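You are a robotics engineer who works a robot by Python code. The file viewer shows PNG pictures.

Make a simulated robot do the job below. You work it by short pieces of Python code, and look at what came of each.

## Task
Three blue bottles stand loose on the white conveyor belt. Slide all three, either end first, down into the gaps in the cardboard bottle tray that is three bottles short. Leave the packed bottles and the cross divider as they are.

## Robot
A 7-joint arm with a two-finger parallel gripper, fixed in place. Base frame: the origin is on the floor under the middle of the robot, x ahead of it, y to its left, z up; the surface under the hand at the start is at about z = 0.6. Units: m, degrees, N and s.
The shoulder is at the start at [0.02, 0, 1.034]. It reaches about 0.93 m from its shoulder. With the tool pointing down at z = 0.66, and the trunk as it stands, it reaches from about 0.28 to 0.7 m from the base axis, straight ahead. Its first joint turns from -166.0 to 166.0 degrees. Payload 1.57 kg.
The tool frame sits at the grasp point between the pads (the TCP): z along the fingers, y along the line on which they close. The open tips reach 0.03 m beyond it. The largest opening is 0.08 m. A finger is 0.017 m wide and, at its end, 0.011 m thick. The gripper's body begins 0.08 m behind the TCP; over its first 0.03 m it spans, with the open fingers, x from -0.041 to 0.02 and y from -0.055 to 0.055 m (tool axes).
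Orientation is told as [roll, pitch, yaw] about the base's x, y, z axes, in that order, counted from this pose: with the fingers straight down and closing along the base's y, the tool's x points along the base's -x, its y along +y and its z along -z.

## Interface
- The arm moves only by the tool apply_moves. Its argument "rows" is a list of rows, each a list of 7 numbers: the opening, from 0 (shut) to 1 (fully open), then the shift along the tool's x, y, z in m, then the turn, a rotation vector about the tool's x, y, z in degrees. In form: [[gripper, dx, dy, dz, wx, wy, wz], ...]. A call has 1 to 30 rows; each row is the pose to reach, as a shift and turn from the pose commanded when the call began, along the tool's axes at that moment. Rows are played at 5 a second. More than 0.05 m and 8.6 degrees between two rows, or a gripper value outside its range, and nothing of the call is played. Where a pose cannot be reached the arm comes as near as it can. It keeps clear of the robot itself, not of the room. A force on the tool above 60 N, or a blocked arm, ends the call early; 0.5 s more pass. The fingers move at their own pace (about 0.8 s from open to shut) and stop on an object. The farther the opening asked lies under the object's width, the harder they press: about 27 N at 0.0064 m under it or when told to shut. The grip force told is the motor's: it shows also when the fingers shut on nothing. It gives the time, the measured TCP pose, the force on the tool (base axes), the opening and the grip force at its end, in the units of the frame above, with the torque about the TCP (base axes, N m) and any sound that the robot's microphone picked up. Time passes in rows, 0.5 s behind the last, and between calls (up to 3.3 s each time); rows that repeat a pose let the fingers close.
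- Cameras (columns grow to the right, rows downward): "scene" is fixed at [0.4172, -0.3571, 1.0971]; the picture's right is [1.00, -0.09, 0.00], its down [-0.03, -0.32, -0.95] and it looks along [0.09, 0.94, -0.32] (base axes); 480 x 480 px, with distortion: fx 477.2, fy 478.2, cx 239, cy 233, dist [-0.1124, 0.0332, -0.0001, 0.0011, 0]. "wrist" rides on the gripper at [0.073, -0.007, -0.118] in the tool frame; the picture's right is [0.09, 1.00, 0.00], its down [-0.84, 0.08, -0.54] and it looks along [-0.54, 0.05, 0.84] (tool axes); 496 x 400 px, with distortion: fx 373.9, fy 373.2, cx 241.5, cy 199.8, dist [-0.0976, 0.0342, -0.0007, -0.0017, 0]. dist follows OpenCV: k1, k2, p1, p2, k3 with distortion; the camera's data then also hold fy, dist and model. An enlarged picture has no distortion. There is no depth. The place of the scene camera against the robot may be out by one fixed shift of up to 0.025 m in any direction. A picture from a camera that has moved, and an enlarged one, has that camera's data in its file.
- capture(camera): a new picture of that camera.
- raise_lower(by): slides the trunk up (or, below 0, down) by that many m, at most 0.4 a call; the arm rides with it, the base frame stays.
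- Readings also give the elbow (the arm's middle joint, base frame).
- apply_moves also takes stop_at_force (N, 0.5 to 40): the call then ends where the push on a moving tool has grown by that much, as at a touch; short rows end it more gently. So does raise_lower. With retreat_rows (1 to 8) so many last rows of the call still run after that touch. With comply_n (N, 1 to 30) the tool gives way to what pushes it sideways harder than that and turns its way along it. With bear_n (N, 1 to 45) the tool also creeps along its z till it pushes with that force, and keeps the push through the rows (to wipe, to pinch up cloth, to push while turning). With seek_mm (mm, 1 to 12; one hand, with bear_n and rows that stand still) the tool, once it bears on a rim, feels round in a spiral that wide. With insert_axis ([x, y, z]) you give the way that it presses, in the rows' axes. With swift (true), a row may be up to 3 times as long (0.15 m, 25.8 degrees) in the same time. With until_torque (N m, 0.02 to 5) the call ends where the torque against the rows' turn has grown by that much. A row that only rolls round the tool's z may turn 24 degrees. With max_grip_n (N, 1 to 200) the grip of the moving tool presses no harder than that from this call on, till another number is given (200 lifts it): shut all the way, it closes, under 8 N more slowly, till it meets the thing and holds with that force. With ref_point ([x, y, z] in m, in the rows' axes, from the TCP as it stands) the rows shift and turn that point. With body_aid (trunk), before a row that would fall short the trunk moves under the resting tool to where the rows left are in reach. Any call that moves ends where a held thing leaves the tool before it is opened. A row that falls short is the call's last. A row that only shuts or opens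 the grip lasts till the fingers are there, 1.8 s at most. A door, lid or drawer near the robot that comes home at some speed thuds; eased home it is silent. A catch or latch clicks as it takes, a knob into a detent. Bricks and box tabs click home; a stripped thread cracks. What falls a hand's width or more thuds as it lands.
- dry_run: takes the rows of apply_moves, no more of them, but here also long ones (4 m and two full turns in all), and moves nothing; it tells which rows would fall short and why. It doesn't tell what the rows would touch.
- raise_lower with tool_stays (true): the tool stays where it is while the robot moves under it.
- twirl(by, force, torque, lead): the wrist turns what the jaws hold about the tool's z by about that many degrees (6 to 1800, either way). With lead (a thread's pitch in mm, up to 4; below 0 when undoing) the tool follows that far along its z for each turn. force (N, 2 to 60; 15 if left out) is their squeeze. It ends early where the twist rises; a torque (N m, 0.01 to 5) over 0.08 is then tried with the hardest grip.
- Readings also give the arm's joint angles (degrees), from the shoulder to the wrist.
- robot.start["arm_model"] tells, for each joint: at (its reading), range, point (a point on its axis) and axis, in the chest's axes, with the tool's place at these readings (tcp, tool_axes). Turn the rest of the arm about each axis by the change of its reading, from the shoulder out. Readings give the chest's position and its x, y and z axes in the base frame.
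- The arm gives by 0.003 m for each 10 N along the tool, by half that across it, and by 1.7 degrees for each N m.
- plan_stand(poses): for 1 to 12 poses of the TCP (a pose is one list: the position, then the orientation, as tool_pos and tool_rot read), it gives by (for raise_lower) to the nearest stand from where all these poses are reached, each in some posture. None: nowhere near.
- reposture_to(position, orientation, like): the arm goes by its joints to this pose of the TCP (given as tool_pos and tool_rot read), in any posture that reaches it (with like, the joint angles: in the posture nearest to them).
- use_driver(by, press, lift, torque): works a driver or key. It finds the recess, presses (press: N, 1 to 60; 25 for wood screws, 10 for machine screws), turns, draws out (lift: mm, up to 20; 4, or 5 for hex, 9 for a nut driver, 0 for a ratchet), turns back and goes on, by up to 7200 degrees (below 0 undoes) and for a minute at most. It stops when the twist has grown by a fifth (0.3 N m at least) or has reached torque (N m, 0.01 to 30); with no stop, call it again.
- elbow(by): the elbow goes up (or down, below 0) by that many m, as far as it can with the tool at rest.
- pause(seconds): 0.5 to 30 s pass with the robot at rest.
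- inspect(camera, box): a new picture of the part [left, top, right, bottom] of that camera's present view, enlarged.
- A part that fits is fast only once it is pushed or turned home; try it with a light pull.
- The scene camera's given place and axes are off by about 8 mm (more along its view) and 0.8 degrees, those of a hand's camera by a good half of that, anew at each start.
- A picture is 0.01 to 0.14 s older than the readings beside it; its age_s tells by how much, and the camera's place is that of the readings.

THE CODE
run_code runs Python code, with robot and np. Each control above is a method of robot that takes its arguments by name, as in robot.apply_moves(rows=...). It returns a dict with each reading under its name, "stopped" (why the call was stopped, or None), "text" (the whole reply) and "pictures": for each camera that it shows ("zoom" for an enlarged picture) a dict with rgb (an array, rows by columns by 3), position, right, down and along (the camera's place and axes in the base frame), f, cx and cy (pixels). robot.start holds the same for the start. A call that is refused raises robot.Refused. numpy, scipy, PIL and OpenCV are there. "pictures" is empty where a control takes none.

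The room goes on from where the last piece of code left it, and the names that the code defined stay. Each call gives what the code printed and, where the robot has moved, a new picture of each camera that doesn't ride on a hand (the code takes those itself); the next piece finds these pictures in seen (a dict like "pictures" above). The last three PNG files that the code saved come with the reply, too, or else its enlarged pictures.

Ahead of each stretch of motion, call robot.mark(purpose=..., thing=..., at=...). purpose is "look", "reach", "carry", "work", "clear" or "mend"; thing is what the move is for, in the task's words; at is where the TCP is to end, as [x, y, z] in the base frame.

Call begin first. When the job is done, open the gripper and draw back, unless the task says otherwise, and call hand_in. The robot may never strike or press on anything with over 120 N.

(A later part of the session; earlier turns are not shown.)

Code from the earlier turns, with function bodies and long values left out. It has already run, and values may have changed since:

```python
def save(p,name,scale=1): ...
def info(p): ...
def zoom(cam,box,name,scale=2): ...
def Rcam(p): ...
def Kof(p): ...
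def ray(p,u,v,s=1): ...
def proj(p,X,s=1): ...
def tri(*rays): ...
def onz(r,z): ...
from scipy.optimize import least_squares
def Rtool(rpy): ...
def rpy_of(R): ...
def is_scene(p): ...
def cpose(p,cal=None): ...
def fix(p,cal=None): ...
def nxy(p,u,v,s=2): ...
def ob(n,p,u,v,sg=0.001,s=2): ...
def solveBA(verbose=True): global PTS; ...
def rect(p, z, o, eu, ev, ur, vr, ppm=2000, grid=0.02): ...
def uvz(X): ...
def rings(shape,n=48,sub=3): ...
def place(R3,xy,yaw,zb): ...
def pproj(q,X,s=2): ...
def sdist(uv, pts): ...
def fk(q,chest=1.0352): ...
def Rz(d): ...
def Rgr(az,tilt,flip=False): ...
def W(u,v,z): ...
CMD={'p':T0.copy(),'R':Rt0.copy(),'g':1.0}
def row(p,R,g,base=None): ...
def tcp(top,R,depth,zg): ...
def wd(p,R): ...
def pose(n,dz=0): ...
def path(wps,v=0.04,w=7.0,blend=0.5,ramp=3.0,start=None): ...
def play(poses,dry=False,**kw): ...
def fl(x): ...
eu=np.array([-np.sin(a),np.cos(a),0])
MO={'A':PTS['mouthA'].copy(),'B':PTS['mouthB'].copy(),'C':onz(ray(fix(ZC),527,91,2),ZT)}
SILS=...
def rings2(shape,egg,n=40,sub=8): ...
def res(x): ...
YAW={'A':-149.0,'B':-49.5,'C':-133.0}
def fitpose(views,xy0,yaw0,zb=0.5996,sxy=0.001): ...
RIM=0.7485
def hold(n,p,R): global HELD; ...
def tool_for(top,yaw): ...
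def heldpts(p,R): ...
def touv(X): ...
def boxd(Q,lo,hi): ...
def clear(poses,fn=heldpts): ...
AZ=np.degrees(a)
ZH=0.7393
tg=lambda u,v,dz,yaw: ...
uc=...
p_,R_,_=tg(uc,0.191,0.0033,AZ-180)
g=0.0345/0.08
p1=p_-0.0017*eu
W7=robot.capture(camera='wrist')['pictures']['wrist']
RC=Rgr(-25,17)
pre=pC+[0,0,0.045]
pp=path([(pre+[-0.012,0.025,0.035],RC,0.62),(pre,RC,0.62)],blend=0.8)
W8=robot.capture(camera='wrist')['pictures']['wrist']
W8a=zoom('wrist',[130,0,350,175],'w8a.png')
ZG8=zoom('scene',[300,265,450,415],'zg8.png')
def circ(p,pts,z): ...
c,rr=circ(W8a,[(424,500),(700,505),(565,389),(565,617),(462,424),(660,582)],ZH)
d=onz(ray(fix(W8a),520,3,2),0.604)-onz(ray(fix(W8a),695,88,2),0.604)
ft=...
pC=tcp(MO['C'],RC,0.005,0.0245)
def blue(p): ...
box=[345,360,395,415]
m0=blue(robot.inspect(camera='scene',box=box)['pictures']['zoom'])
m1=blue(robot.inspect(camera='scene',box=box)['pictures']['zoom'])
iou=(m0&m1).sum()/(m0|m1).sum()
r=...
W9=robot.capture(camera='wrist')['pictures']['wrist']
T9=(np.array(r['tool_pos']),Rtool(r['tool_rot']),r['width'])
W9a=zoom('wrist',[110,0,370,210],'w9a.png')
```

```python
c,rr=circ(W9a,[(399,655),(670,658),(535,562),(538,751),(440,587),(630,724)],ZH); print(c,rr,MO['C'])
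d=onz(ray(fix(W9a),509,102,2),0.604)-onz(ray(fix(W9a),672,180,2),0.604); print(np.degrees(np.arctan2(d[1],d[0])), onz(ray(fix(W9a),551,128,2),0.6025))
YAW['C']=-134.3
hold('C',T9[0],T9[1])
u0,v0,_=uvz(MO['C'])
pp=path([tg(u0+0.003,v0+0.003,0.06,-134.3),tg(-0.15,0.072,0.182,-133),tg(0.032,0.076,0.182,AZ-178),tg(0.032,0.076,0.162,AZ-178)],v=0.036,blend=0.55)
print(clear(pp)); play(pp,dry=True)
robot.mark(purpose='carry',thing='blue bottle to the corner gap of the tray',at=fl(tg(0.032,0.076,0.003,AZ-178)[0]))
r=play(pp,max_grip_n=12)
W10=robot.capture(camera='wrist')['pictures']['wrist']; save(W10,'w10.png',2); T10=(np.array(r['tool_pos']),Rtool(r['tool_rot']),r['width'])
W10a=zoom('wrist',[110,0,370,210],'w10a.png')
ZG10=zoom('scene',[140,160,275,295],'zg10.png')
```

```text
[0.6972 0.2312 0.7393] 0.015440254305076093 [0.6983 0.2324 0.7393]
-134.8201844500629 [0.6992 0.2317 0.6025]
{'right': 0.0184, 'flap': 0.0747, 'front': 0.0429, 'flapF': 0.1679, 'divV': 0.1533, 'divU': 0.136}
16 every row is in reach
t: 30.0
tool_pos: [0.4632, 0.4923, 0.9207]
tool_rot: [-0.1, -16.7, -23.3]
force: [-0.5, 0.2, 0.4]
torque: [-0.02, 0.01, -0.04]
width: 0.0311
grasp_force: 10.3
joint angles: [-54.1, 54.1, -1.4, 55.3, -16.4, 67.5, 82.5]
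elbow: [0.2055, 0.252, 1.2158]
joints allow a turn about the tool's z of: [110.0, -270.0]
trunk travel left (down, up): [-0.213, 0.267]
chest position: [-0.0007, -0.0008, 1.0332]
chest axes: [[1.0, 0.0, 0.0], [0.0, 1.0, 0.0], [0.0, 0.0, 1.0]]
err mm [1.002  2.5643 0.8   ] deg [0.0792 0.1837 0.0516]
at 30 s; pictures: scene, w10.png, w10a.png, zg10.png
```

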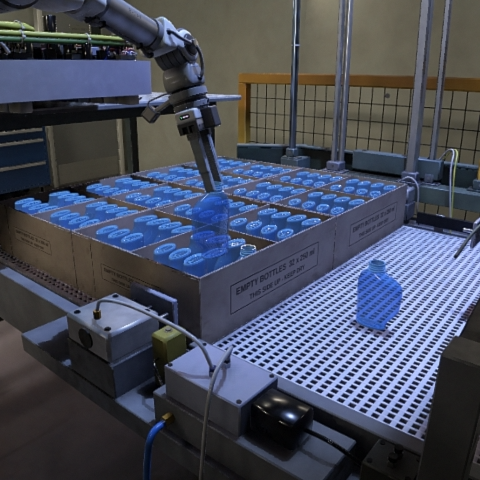

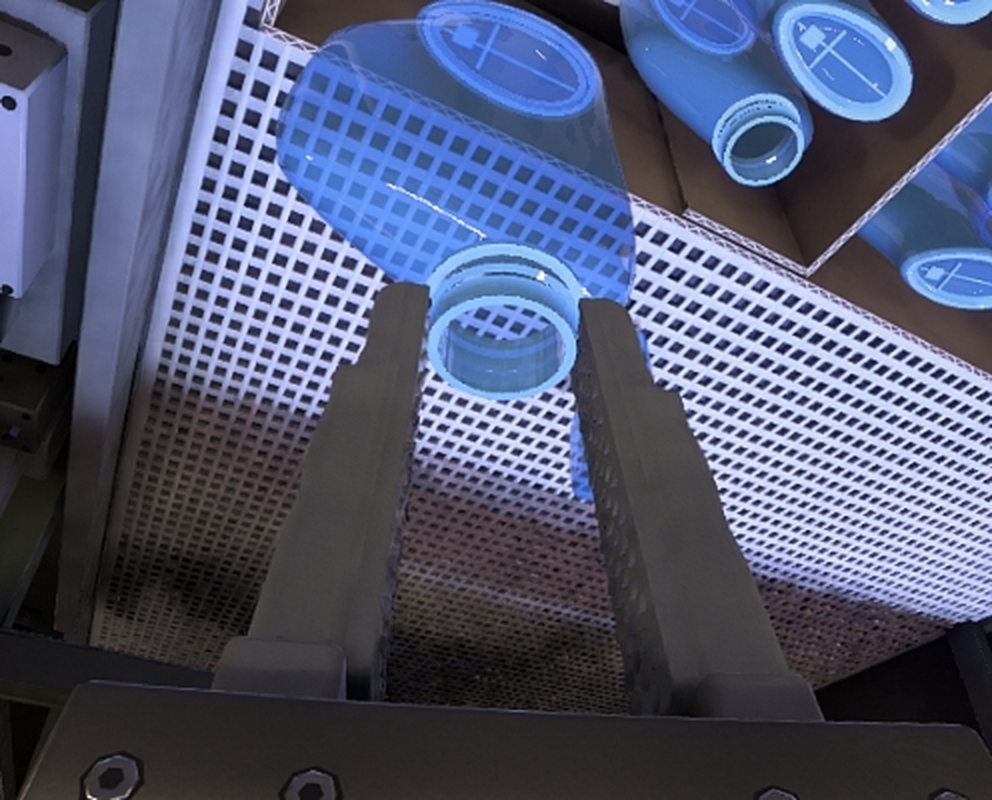

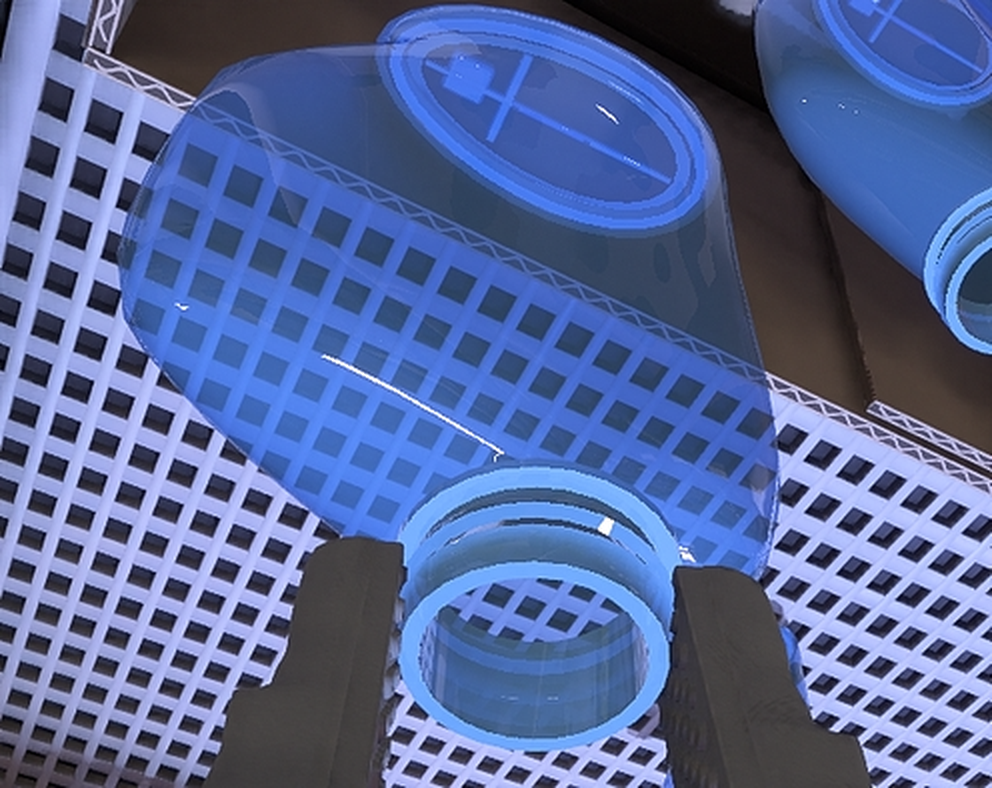

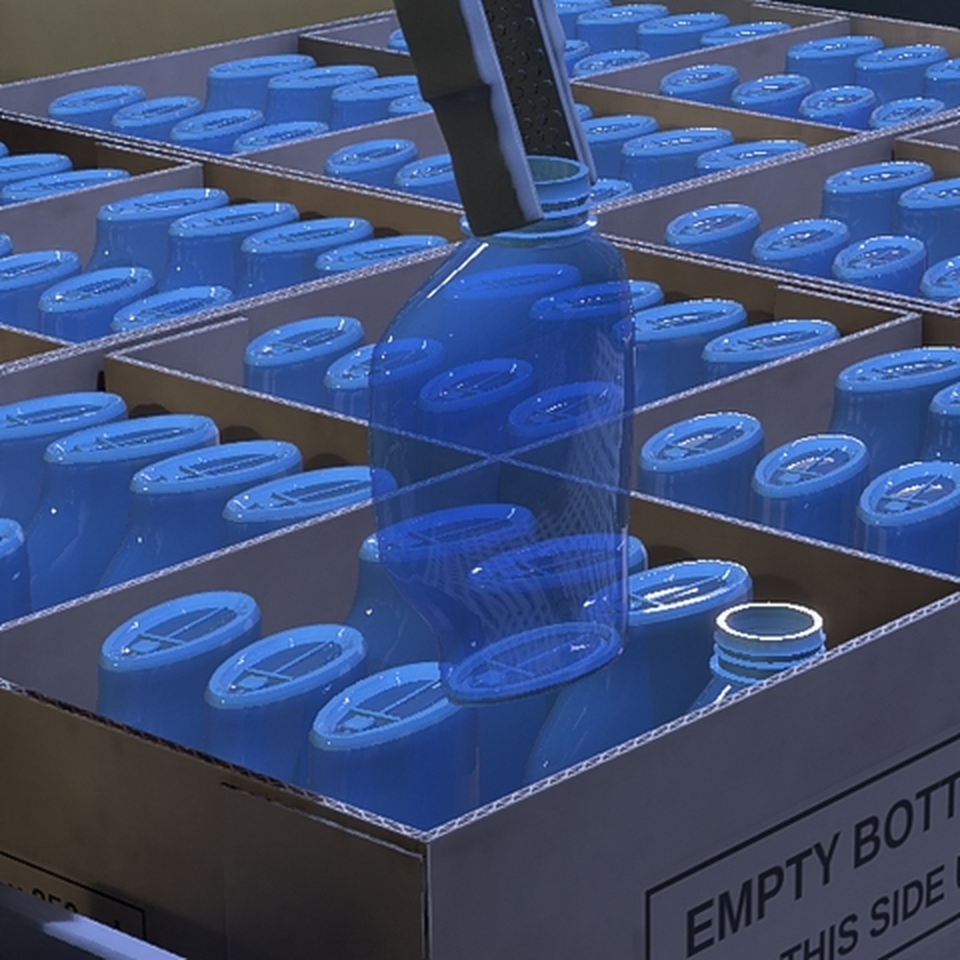

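```python
q=fix(W10a)
for n,pt,z in [('in corner',(110,54),RIM),('wall in',(770,374),RIM),('flap end',(873,407),0.7475),('held axis',(509,102),0.767),('held axis',(672,180),0.767),('held base',(548,127),0.7655)]:
    print(n,uvz(onz(ray(q,*pt,2),z)))
print('A mouth',uvz(onz(ray(fix(W10),763,152,2),0.7425)))
print('held top',uvz(T10[0]+T10[1]@HELD['top']))
print('base tri',uvz(tri(ray(fix(ZG10),533,661,2),ray(q,548,127,2))[0]))
```

```text
in corner [0.0016 0.0021 0.7485]
wall in [0.0007 0.1515 0.7485]
flap end [0.0037 0.1778 0.7475]
held axis [0.0352 0.0697 0.767 ]
held axis [0.0362 0.103  0.767 ]
held base [0.0338 0.0783 0.7655]
A mouth [0.0394 0.1898 0.7425]
held top [0.0332 0.0785 0.9021]
base tri [0.0336 0.0783 0.7651]
at 30 s; pictures: none, as the robot has not moved
```

```python
r=play(path([tg(0.031,0.076,0.02,AZ-178)],v=0.02,ramp=2.5))
act=uvz(np.array(r['tool_pos'])+Rtool(r['tool_rot'])@HELD['top']); print('top',act)
if r['stopped'] is None and abs(act[0]-0.0315)<0.004:
    r=play(path([tg(0.031,0.076,0.001,AZ-178)],v=0.005,ramp=1.5),stop_at_force=3)
    print('top',uvz(np.array(r['tool_pos'])+Rtool(r['tool_rot'])@HELD['top']))
W11=robot.capture(camera='wrist')['pictures']['wrist']; save(W11,'w11.png',2)
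ZG11=zoom('scene',[135,195,295,355],'zg11.png')
```

```text
t: 32.5
tool_pos: [0.4639, 0.4881, 0.7782]
tool_rot: [0.0, -16.7, -23.3]
force: [0.5, 0.1, -0.1]
torque: [0.05, 0.0, -0.05]
width: 0.0311
grasp_force: 10.8
joint angles: [-54.7, 65.0, -3.0, 58.9, -16.9, 53.5, 86.6]
elbow: [0.2185, 0.2783, 1.1547]
joints allow a turn about the tool's z of: [110.0, -280.0]
trunk travel left (down, up): [-0.213, 0.267]
chest position: [-0.0007, -0.0008, 1.0332]
chest axes: [[1.0, 0.0, 0.0], [0.0, 1.0, 0.0], [0.0, 0.0, 1.0]]
err mm [ 0.993  -0.9304  0.3   ] deg [0.1671 0.1457 0.0805]
top [0.0297 0.0761 0.7596]
t: 34.6
tool_pos: [0.4631, 0.4891, 0.7616]
tool_rot: [-0.1, -16.7, -23.3]
force: [-0.6, 0.1, 0.7]
torque: [-0.05, -0.03, -0.01]
width: 0.0311
grasp_force: 9.9
joint angles: [-54.9, 66.8, -3.3, 58.3, -16.9, 52.4, 87.0]
elbow: [0.2212, 0.2798, 1.1427]
joints allow a turn about the tool's z of: [110.0, -280.0]
trunk travel left (down, up): [-0.214, 0.266]
chest position: [-0.0007, -0.0008, 1.0332]
chest axes: [[1.0, 0.0, 0.0], [0.0, 1.0, 0.0], [0.0, 0.0, 1.0]]
stopped in row 6: the force on the tool changed by as much as was asked; the commanded pose now lies on the row's line, as far along as the tool got
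STOPPED stopped in row 6: the force on the tool changed by as much as was asked; the commanded pose now lies on the row's line, as far along as the tool got
err mm [0.193  0.0696 2.7   ] deg [0.0792 0.1837 0.0516]
top [0.031  0.0762 0.743 ]
at 35 s; pictures: scene, w11.png, zg11.png
```

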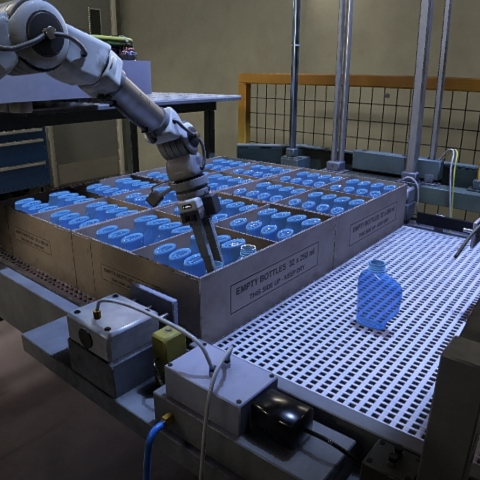

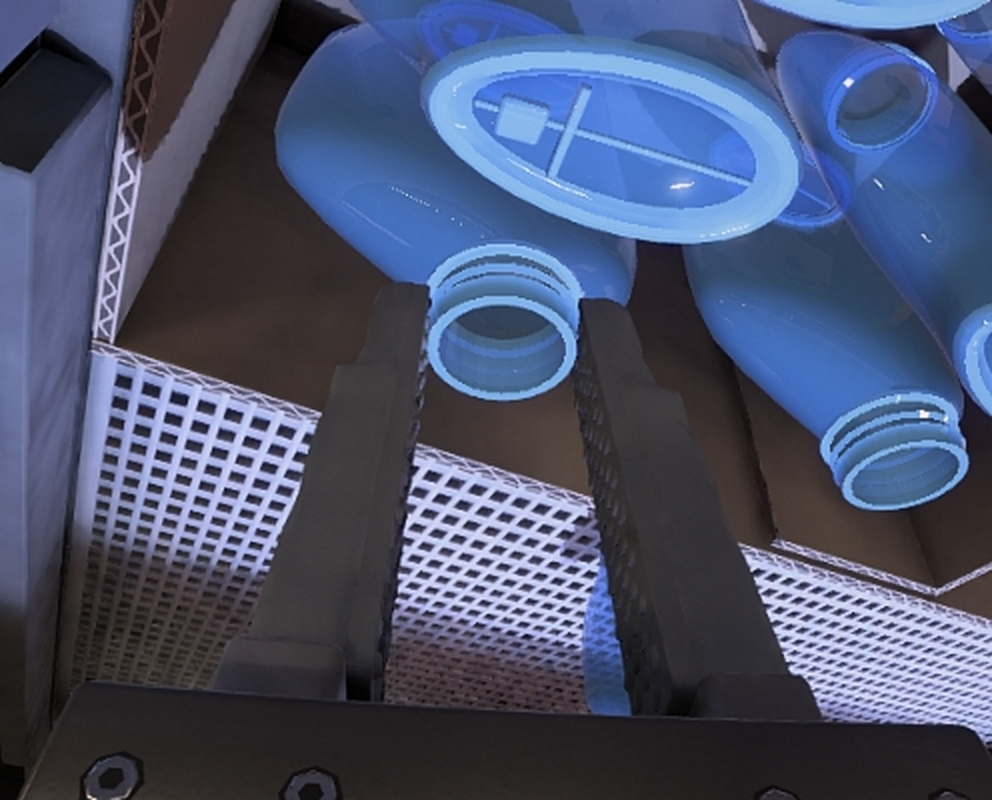

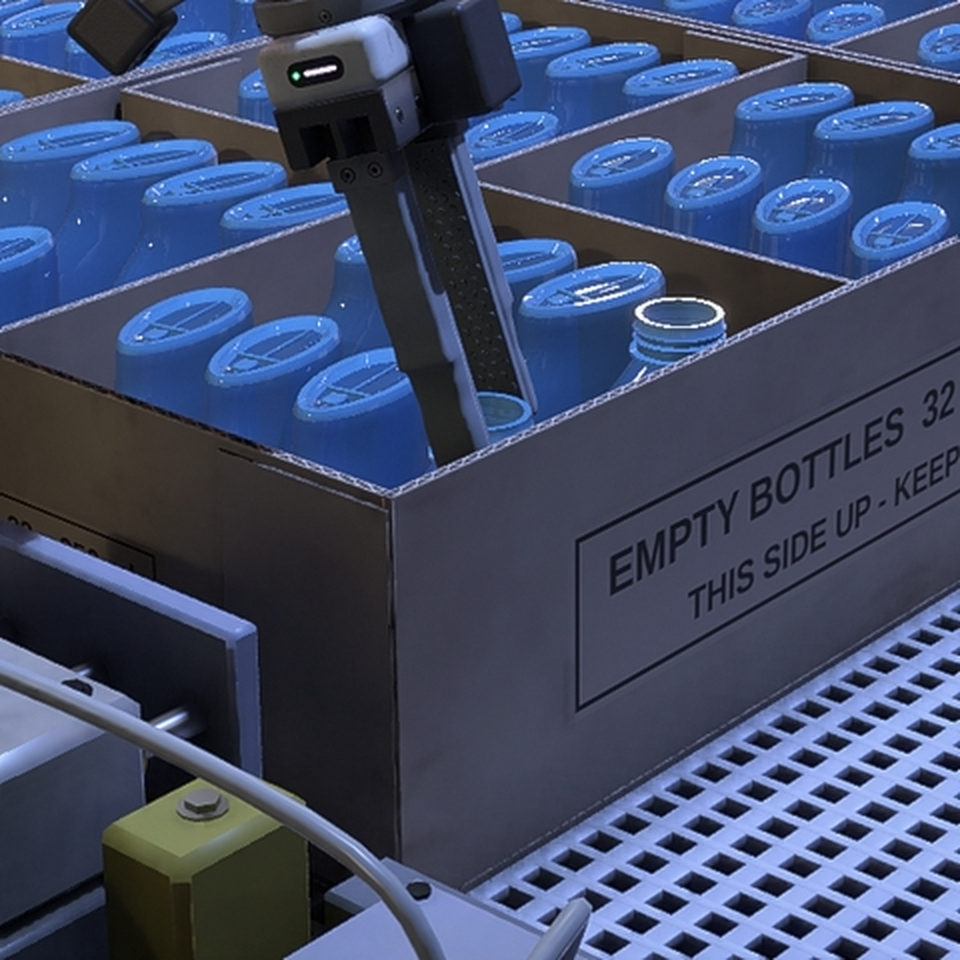

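```python
p_,R_,_=tg(0.031,0.076,0.0036,AZ-178); CMD.update(p=p_,R=R_,g=0.0)
g=0.5
robot.mark(purpose='clear',thing='blue bottle in the corner gap',at=fl(p_+[0,0,0.05]))
r=play([(p_,R_,g)]+path([(p_+[0,0,0.05],R_,g)],v=0.02,ramp=2,start={'p':p_,'R':R_,'g':g}))
W12=robot.capture(camera='wrist')['pictures']['wrist']; save(W12,'w12.png',2)
ZB2=zoom('scene',[338,250,422,334],'zb2.png')
print(onz(ray(fix(ZB2),442,149,2),ZH),MO['B'])
for az,t in((39,60),(39,61),(39,62)):
    RB=Rgr(az,t,True); pB=tcp(MO['B'],RB,0.001,0.021); print(az,t,pB,wd(pB,RB))
    pp=path([(pB+[0,0,0.165],RB,0.62)],w=7.5)
    play(pp+[(pB+[0,0,0.13],RB,0.62)],dry=True)
```

```text
t: 36.5
tool_pos: [0.464, 0.4892, 0.8118]
tool_rot: [-0.1, -16.7, -23.3]
force: [-0.3, -0.5, -0.5]
torque: [0.0, 0.0, -0.02]
width: 0.0399
grasp_force: 0.1
joint angles: [-54.9, 61.9, -3.1, 59.2, -16.4, 56.1, 85.6]
elbow: [0.2154, 0.2733, 1.173]
joints allow a turn about the tool's z of: [110.0, -280.0]
trunk travel left (down, up): [-0.214, 0.266]
chest position: [-0.0007, -0.0008, 1.0332]
chest axes: [[1.0, 0.0, 0.0], [0.0, 1.0, 0.0], [0.0, 0.0, 1.0]]
err mm [1.093  0.1696 0.3   ] deg [0.0792 0.1837 0.0516]
[0.7927 0.4727 0.7393] [0.7934 0.4744 0.7384]
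39 60 [0.7793 0.463  0.7479] (0.6967, 0.86)
22 every row is in reach
39 61 [0.7792 0.4629 0.7476] (0.6946, 0.857)
22 every row is in reach
39 62 [0.779  0.4628 0.7473] (0.6926, 0.853)
22 every row is in reach
at 37 s; pictures: scene, w12.png, zb2.png
```

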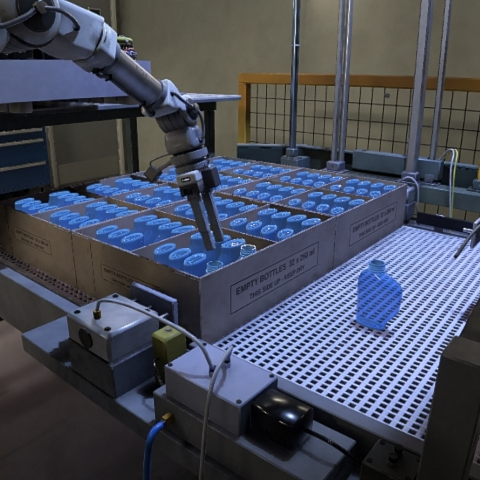

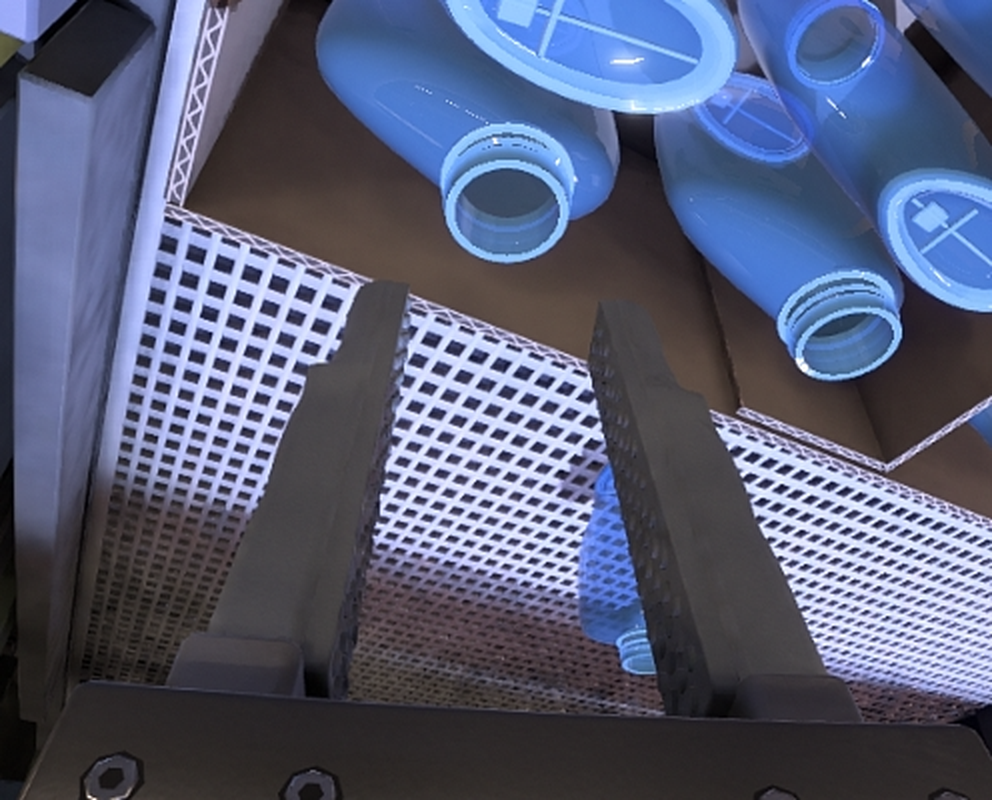

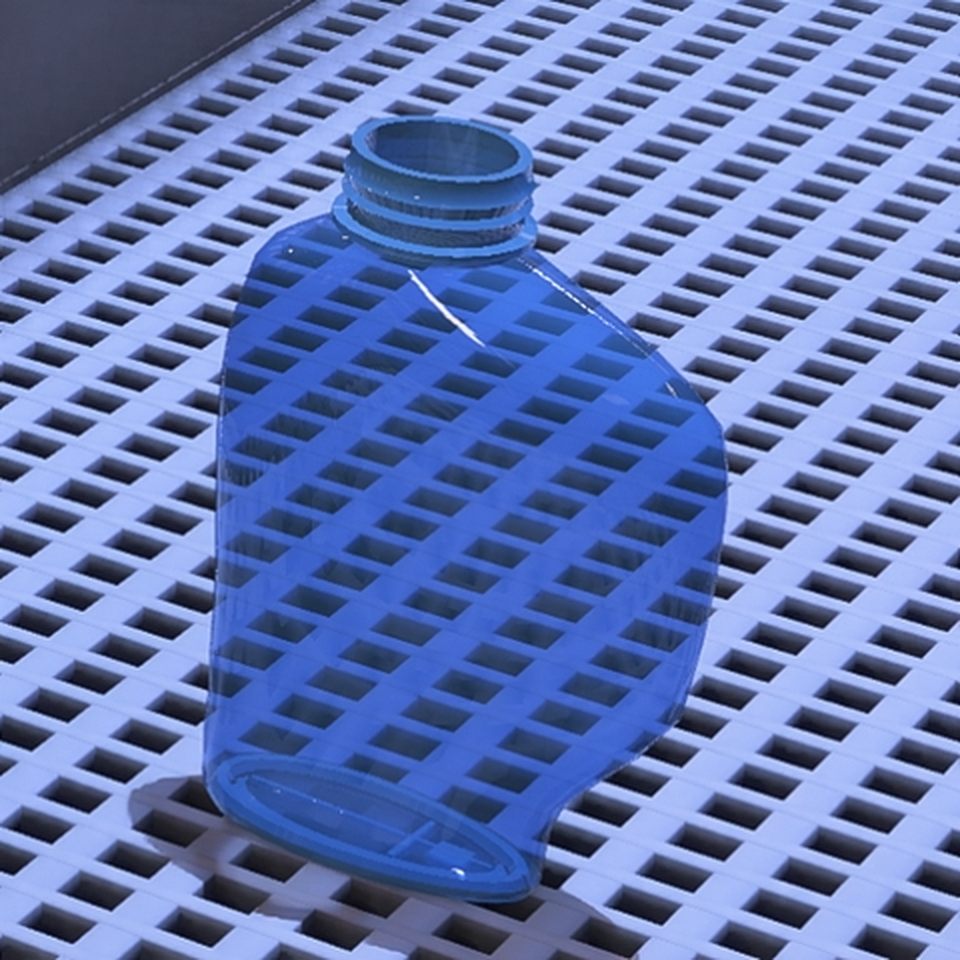

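```python
MO['B']=np.array([0.7928,0.4735,ZH])
RB=Rgr(39,60,True); pB=tcp(MO['B'],RB,0.001,0.021)
back=-0.012*np.array([np.cos(0.56),np.sin(0.56),0])
pp=path([(pB+back+[0,0,0.17],RB,0.62)],w=7.5)
print([wd(x[0],x[1]) for x in pp[::2]], min((x[0]+x[1]@np.array([0.09,0,-0.11]))[2] for x in pp))
dr=robot.dry_run(rows=[row(*x) for x in pp])['text']; print(dr)
assert 'every row' in dr
robot.mark(purpose='reach',thing='last loose blue bottle, far on the belt',at=fl(pB))
r=play(pp)
if r['stopped'] is None:
    z0=r['tool_pos'][2]
    r=robot.raise_lower(by=-0.135); print(r['text']); CMD['p']=CMD['p']+[0,0,-0.135]; print((np.array(r['tool_pos'])-CMD['p'])*1000)
W13=robot.capture(camera='wrist')['pictures']['wrist']; save(W13,'w13.png',2); T13=(np.array(r['tool_pos']),Rtool(r['tool_rot']),r['width'])
ZG13=zoom('scene',[280,190,425,335],'zg13.png')
print(proj(fix(W13),MO['B'],2))
```

```text
[(0.6423, 1.028), (0.6437, 1.039), (0.6455, 1.051), (0.6471, 1.058), (0.6491, 1.06), (0.6517, 1.058), (0.6554, 1.054), (0.6609, 1.047), (0.6689, 1.04), (0.6791, 1.033), (0.6837, 1.031)] 0.8925205962779732
every row is in reach
t: 41.2
tool_pos: [0.7688, 0.4557, 0.9192]
tool_rot: [0.0, 59.9, -140.9]
force: [0.1, 0.7, 0.1]
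torque: [-0.01, 0.01, -0.02]
width: 0.0492
grasp_force: 0.1
joint angles: [-28.6, 71.9, 1.9, 37.6, 34.6, 13.5, 139.6]
elbow: [0.3305, 0.1651, 1.1133]
joints allow a turn about the tool's z of: [40.0, -360.0]
trunk travel left (down, up): [-0.214, 0.266]
chest position: [-0.0007, -0.0007, 1.0332]
chest axes: [[1.0, 0.0, 0.0], [0.0, 1.0, -0.0001], [0.0, 0.0001, 1.0]]
err mm [0.3007 0.0194 0.4   ] deg [-0.063   0.0777  0.1   ]
t: 43.4
tool_pos: [0.7683, 0.4557, 0.7841]
tool_rot: [0.1, 59.9, -140.8]
force: [-0.1, -0.2, 0.1]
torque: [-0.01, 0.03, 0.02]
width: 0.0492
grasp_force: 0.0
joint angles: [-28.1, 71.8, 3.5, 37.8, 31.3, 13.1, 141.5]
elbow: [0.3279, 0.1681, 0.9797]
trunk travel left (down, up): [-0.079, 0.401]
chest position: [0.0, -0.001, 0.898]
chest axes: [[1.0, 0.0, 0.0], [0.0, 1.0, 0.0], [0.0, 0.0, 1.0]]
[-0.1993  0.0194  0.3   ]
[[496.0727 379.7183]]
at 43 s; pictures: scene, w13.png, zg13.png
```

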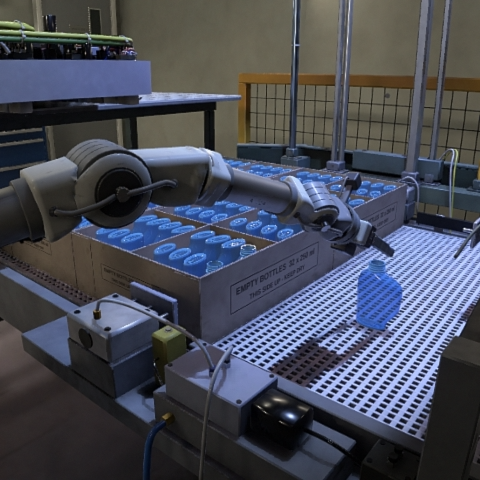

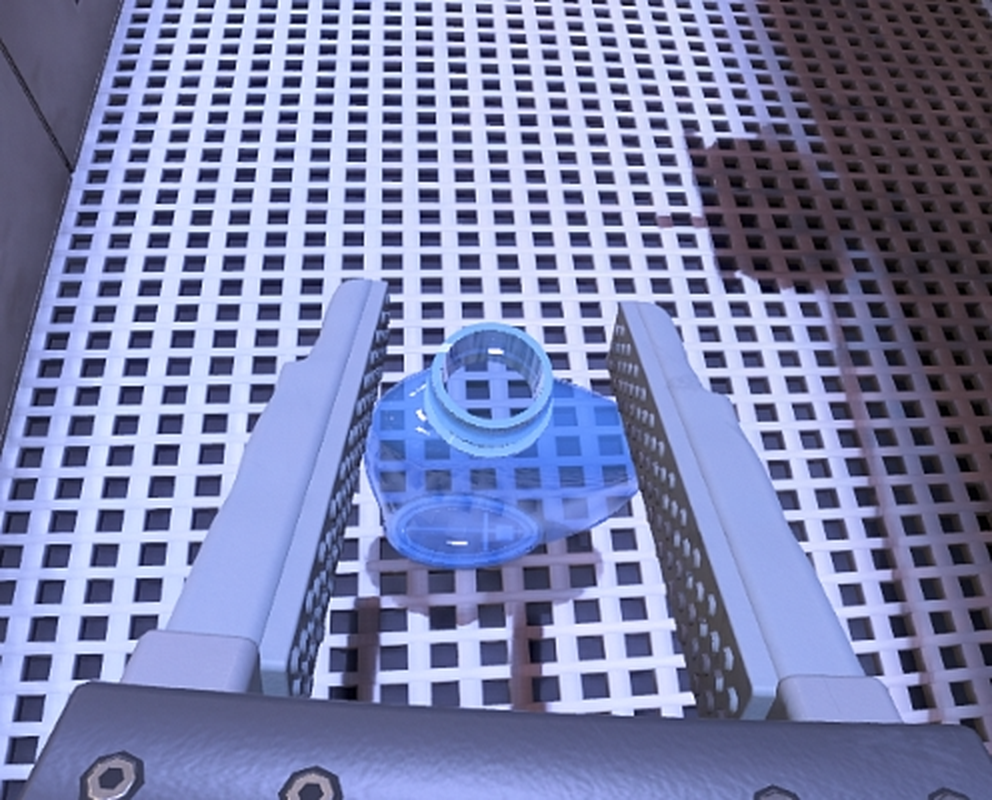

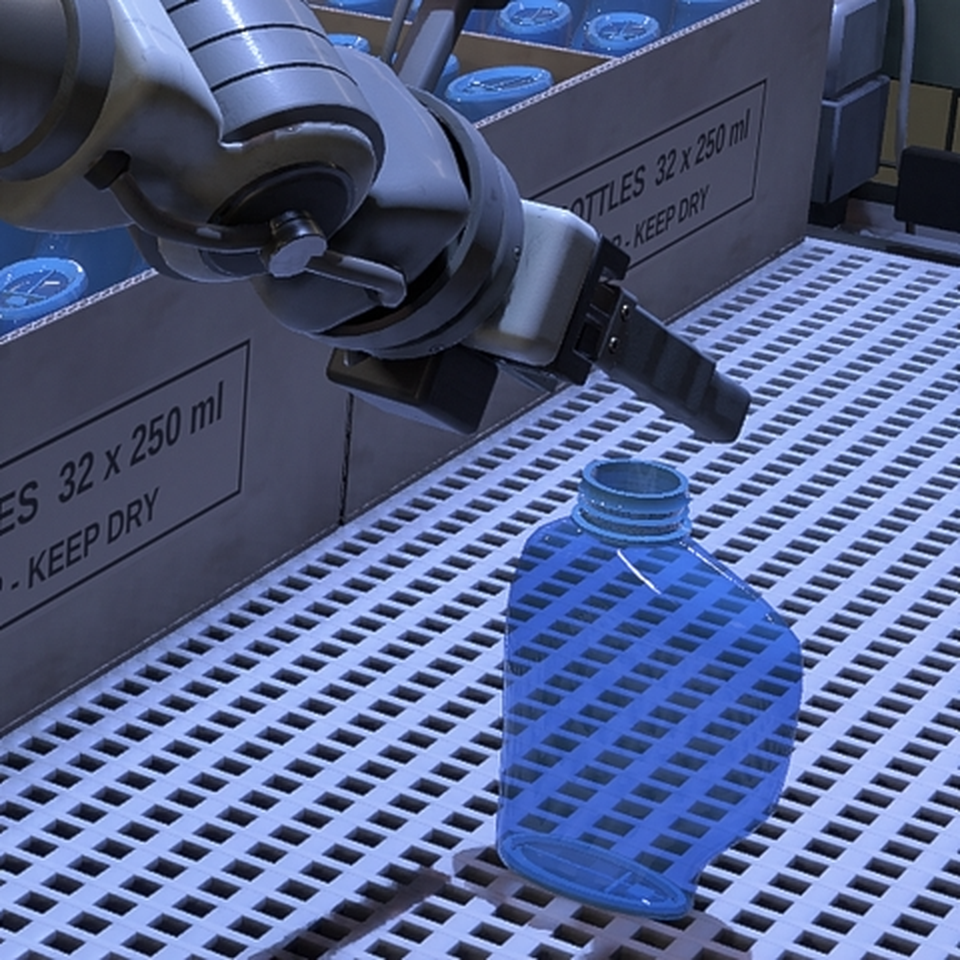

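```python
W13a=zoom('wrist',[160,135,340,295],'w13a.png')
print(proj(fix(W13a),[MO['B'],MO['B']-[0,0,0.137]],2))
hold('B',pB,RB); u0,v0,_=uvz(MO['B']); print(u0,v0)
st={'p':pB,'R':RB,'g':0}
pp=path([tg(u0+0.008,v0-0.025,0.05,-48),tg(-0.11,0.185,0.185,-22),tg(0.232,0.056,0.185,AZ),tg(0.232,0.056,0.163,AZ)],v=0.036,blend=0.55,start=st)
play([(pB,RB,0.58)]+pp+[tg(0.232,0.056,0.003,AZ)],dry=True)
print([wd(x[0],x[1]) for x in pp[::2]])
```

```text
[[483.8257 269.1283]
 [413.7267 646.8209]]
-0.20701411852160623 0.2957667246691993
22 every row is in reach
[(0.6929, 0.867), (0.6715, 0.908), (0.6405, 0.963), (0.6151, 1.017), (0.5986, 1.046), (0.5935, 1.046), (0.5966, 1.046), (0.6072, 1.046), (0.6251, 1.046), (0.6349, 1.028)]
at 43 s; pictures: scene, w13a.png
```

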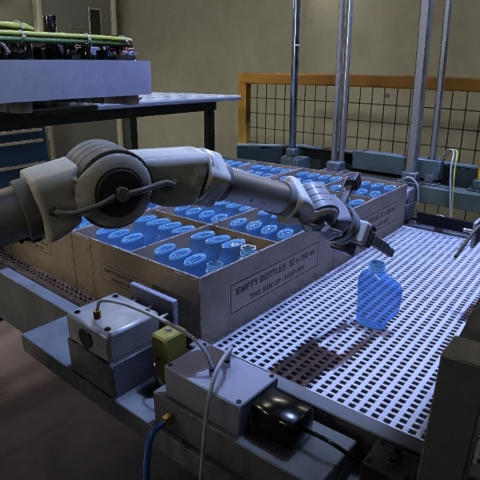

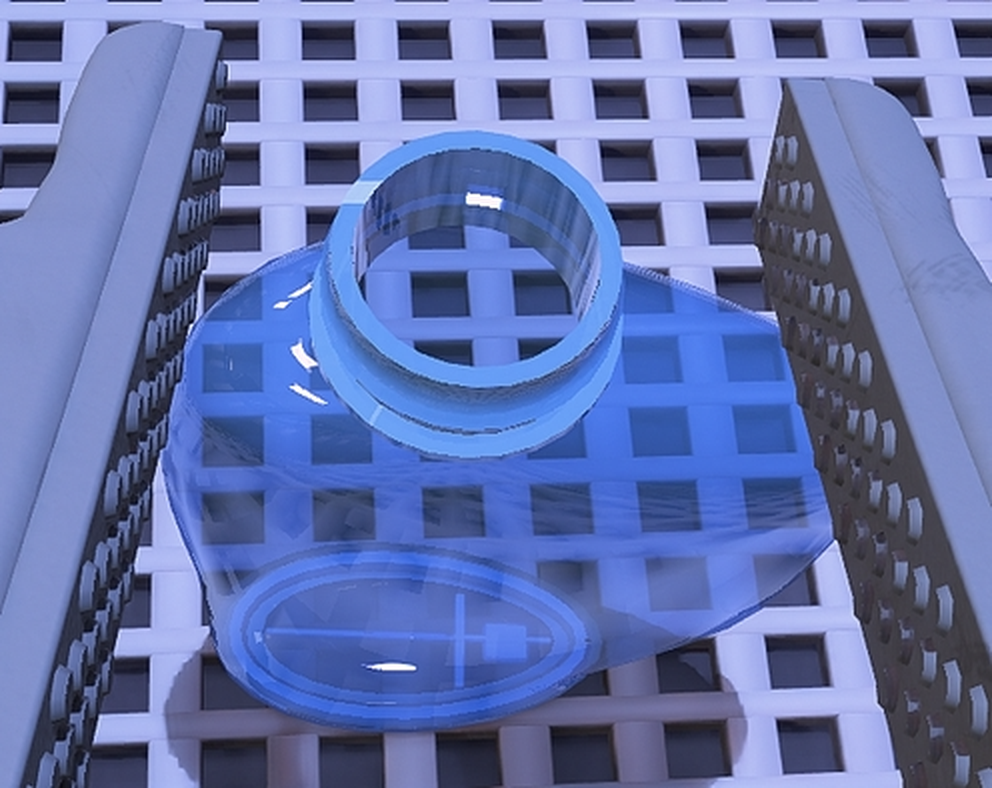

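```python
c,rr=circ(W13a,[(327,255),(622,262),(472,130),(478,388),(372,166),(578,350)],ZH); print(c,rr,MO['B'])
d=onz(ray(fix(W13a),552,641,2),0.604)-onz(ray(fix(W13a),262,634,2),0.604); yb=np.degrees(np.arctan2(d[1],d[0])); print(yb)
MO['B']=0.6*c+0.4*MO['B']; YAW['B']=float(yb)
pB=tcp(MO['B'],RB,0.001,0.021); print(wd(pB,RB))
pp=path([(pB,RB,0.58)],v=0.015,ramp=2)
dr=robot.dry_run(rows=[row(*x) for x in pp])['text']; print(dr); assert 'every row' in dr
box=[352,285,408,335]; m0=blue(robot.inspect(camera='scene',box=box)['pictures']['zoom'])
robot.mark(purpose='reach',thing='last loose blue bottle, far on the belt',at=fl(pB))
r=play(pp)
m1=blue(robot.inspect(camera='scene',box=box)['pictures']['zoom']); iou=(m0&m1).sum()/(m0|m1).sum(); print('iou',iou)
if r['stopped'] is None and iou>0.8 and np.linalg.norm(np.array(r['tool_pos'])-pB)<0.002:
    r=play([(pB,RB,0.0)],max_grip_n=7.5)
W14=robot.capture(camera='wrist')['pictures']['wrist']; T14=(np.array(r['tool_pos']),Rtool(r['tool_rot']),r['width'])
W14a=zoom('wrist',[150,120,370,300],'w14a.png')
ZG14=zoom('scene',[310,220,425,335],'zg14.png')
```

```text
[0.7935 0.4754 0.7393] 0.01566288066609143 [0.7928 0.4735 0.7393]
-48.252123000375306
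(0.6966, 0.861)
every row is in reach
t: 44.8
tool_pos: [0.7787, 0.4652, 0.7479]
tool_rot: [0.1, 59.8, -141.0]
force: [-0.8, 0.8, 0.4]
torque: [-0.02, 0.0, 0.0]
width: 0.0462
grasp_force: 0.0
joint angles: [-29.5, 81.0, -0.8, 24.8, 31.1, 16.9, 145.8]
elbow: [0.3344, 0.1796, 0.9239]
joints allow a turn about the tool's z of: [30.0, -360.0]
trunk travel left (down, up): [-0.079, 0.401]
chest position: [0.0, -0.001, 0.8983]
chest axes: [[1.0, 0.0, 0.0], [0.0, 1.0, 0.0], [0.0, 0.0, 1.0]]
err mm [-0.3994  2.0207 -0.9   ] deg [-0.1648  0.1239 -0.0865]
iou 0.9955911706428995
at 45 s; pictures: scene, w14a.png, zg14.png
```

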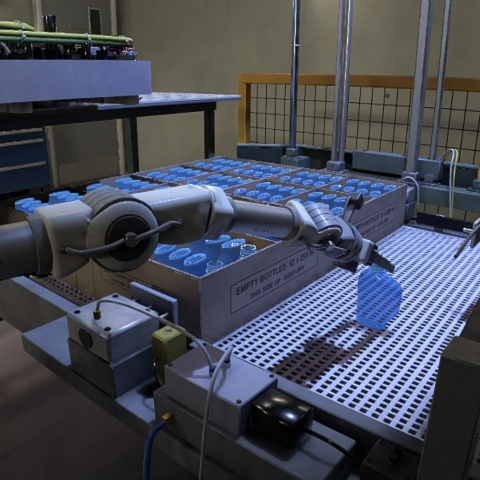

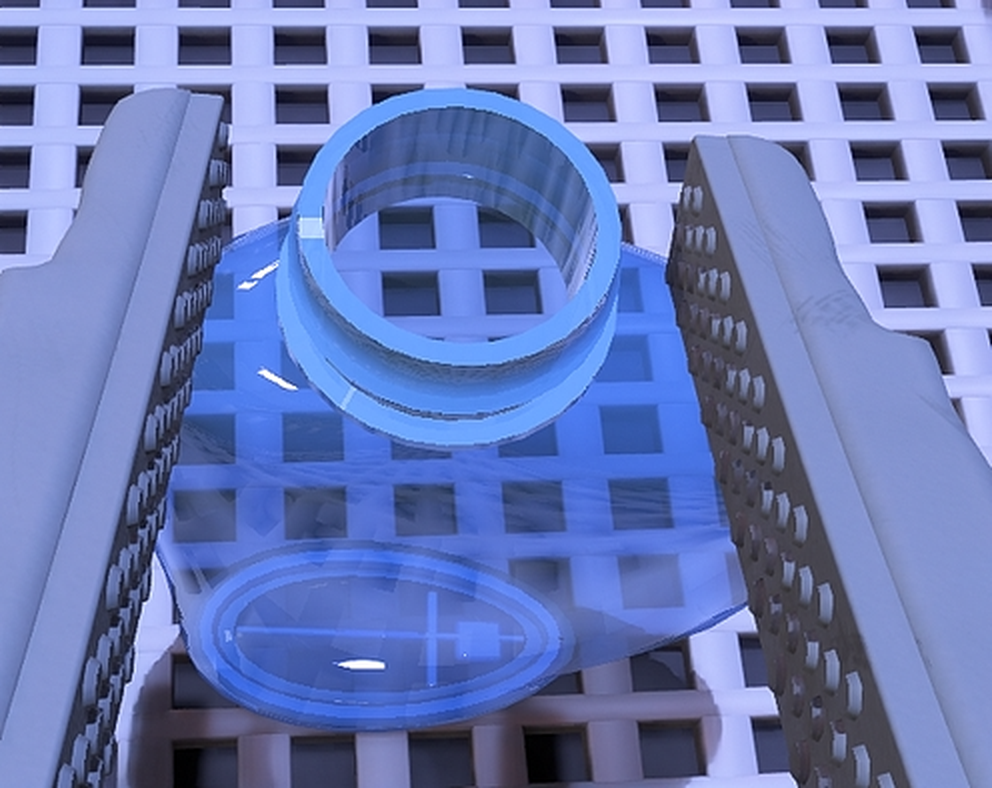

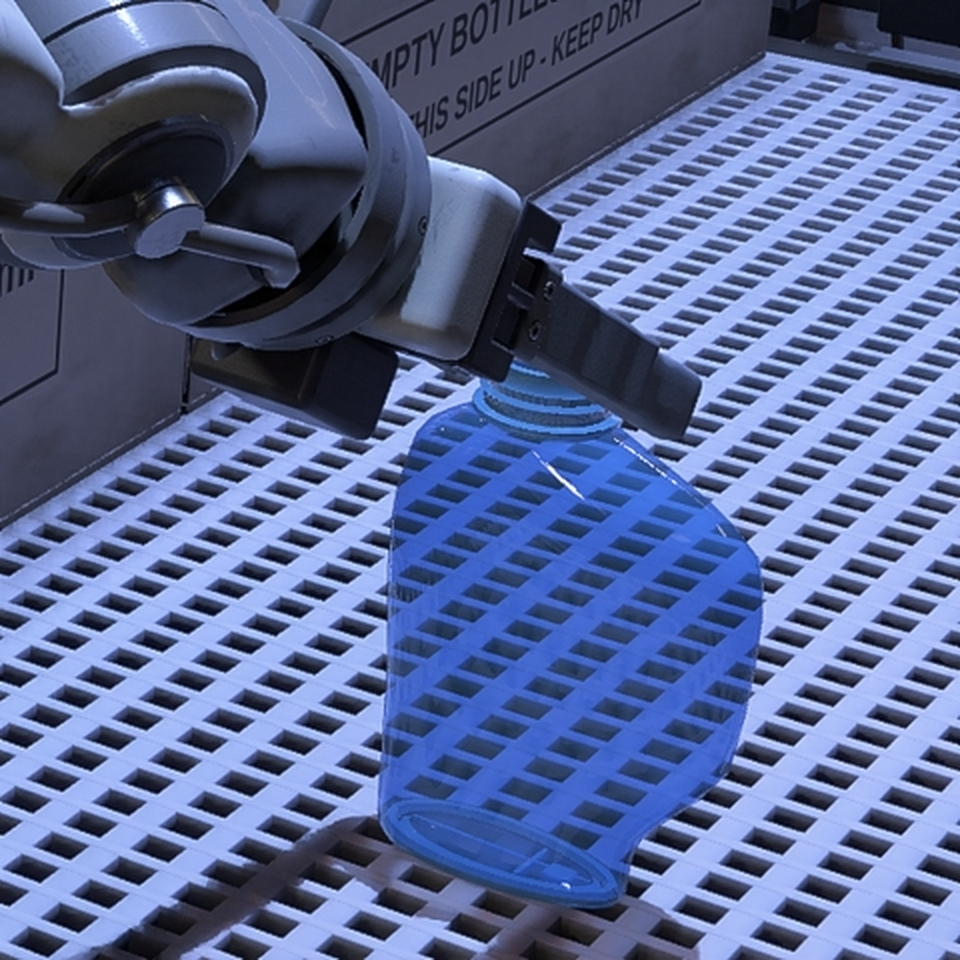

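```python
c,rr=circ(W14a,[(298,220),(622,232),(458,87),(465,366),(345,127),(572,328)],ZH); print(c,rr,T14[1].T@(c-T14[0]))
r=play([(pB,RB,0.0)],max_grip_n=7.5)
T15=(np.array(r['tool_pos']),Rtool(r['tool_rot']),r['width'])
W15a=zoom('wrist',[150,120,370,300],'w15a.png')
ZG15=zoom('scene',[310,220,425,335],'zg15.png')
```

```text
[0.7947 0.476  0.7393] 0.015769071921730788 [0.0022 0.0016 0.0209]
t: 46.4
tool_pos: [0.7786, 0.4653, 0.7484]
tool_rot: [0.0, 59.8, -141.0]
force: [-0.3, -0.4, 1.2]
mean force: [0.04, -0.12, -0.34]
torque: [0.03, -0.02, 0.0]
width: 0.0309
grasp_force: 6.0
joint angles: [-29.5, 81.0, -0.8, 24.9, 31.1, 16.9, 145.8]
elbow: [0.3357, 0.1748, 0.9207]
joints allow a turn about the tool's z of: [30.0, -360.0]
trunk travel left (down, up): [-0.079, 0.401]
chest position: [0.0, -0.001, 0.8983]
chest axes: [[1.0, 0.0, 0.0], [0.0, 1.0, 0.0], [0.0, 0.0, 1.0]]
err mm [-0.4994  2.1207 -0.4   ] deg [-0.1259  0.1554 -0.    ]
at 46 s; pictures: scene, w15a.png, zg15.png
```

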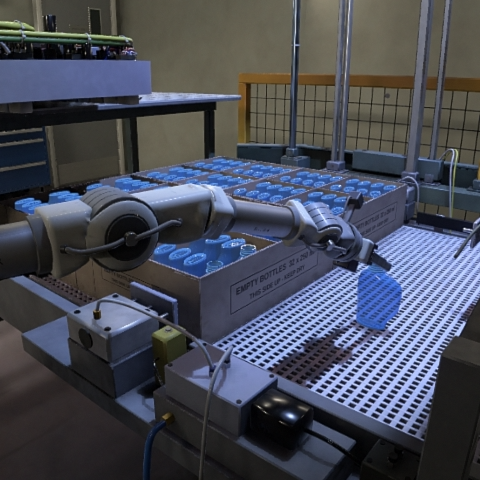

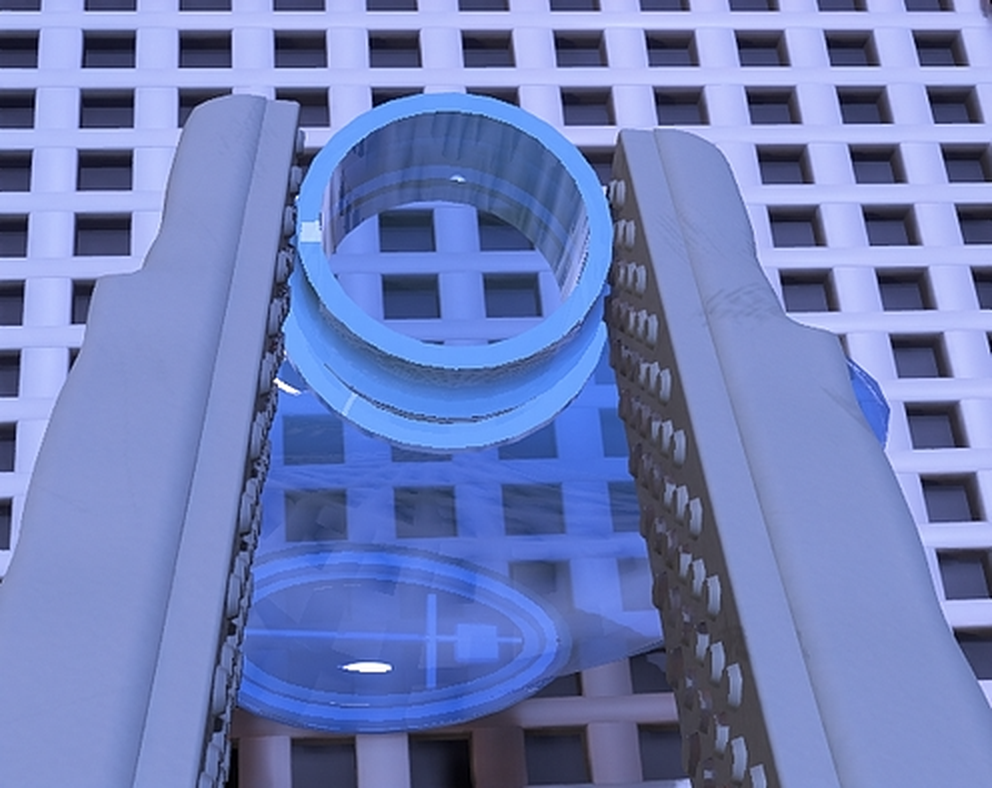

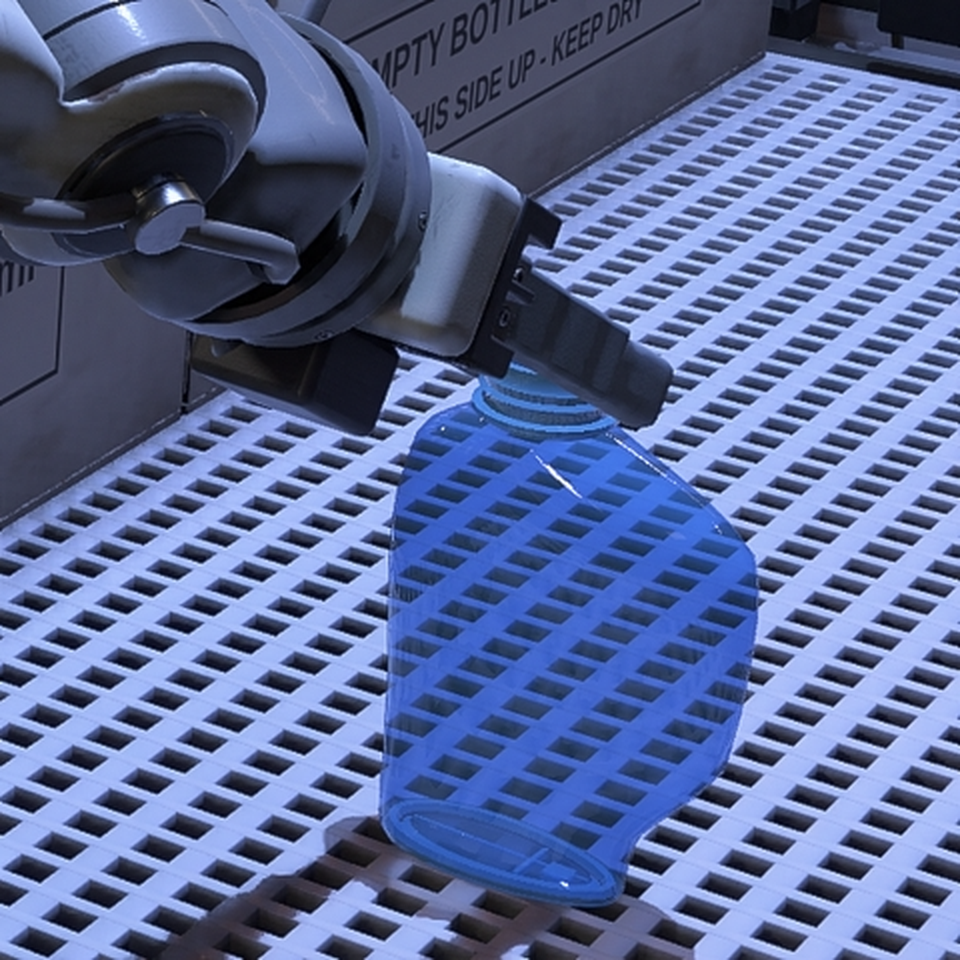

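```python
MO['B']=np.array([0.7935,0.4765,ZH]); YAW['B']=-48.5
hold('B',T15[0],T15[1]); print(HELD['top']); HELD['top'][1]=0.0003
u0,v0,_=uvz(CMD['p']+CMD['R']@HELD['top'])
pp=path([tg(u0+0.005,v0-0.018,0.05,-47),tg(-0.11,0.185,0.185,-22),tg(0.231,0.056,0.185,AZ+1),tg(0.231,0.056,0.163,AZ+1)],v=0.034,blend=0.55)
print(clear(pp)); dr=robot.dry_run(rows=[row(*x) for x in pp])['text']; print(dr); assert 'every row' in dr
robot.mark(purpose='carry',thing='last blue bottle to the gap beside the cross divider',at=fl(tg(0.231,0.056,0.006,AZ+1)[0]))
r=play(pp,max_grip_n=12)
W16=robot.capture(camera='wrist')['pictures']['wrist']; save(W16,'w16.png',2); T16=(np.array(r['tool_pos']),Rtool(r['tool_rot']),r['width'])
W16a=zoom('wrist',[130,150,370,345],'w16a.png')
ZG16=zoom('scene',[65,145,200,280],'zg16.png')
```

```text
[0.0015 0.0007 0.0207]
{'right': 0.0361, 'flap': 0.0375, 'front': 0.0254, 'flapF': 0.0226, 'divV': 0.0162, 'divU': 0.0819}
every row is in reach
t: 51.0
tool_pos: [0.3265, 0.5977, 0.9109]
tool_rot: [-0.3, 59.7, -46.7]
force: [0.5, 1.0, -0.5]
torque: [0.0, -0.01, -0.01]
width: 0.0304
grasp_force: 10.8
joint angles: [-25.7, 58.3, 47.2, 57.4, 22.2, 65.9, 90.3]
elbow: [0.2971, 0.1603, 1.0693]
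joints allow a turn about the tool's z of: [90.0, -290.0]
trunk travel left (down, up): [-0.079, 0.401]
chest position: [-0.0007, -0.0001, 0.8998]
chest axes: [[1.0, 0.0, 0.0], [0.0, 1.0, 0.0], [0.0, 0.0, 1.0]]
err mm [ 0.6845 -1.054  -0.5   ] deg [-0.1766  0.0409 -0.0893]
at 51 s; pictures: scene, w16.png, w16a.png, zg16.png
```

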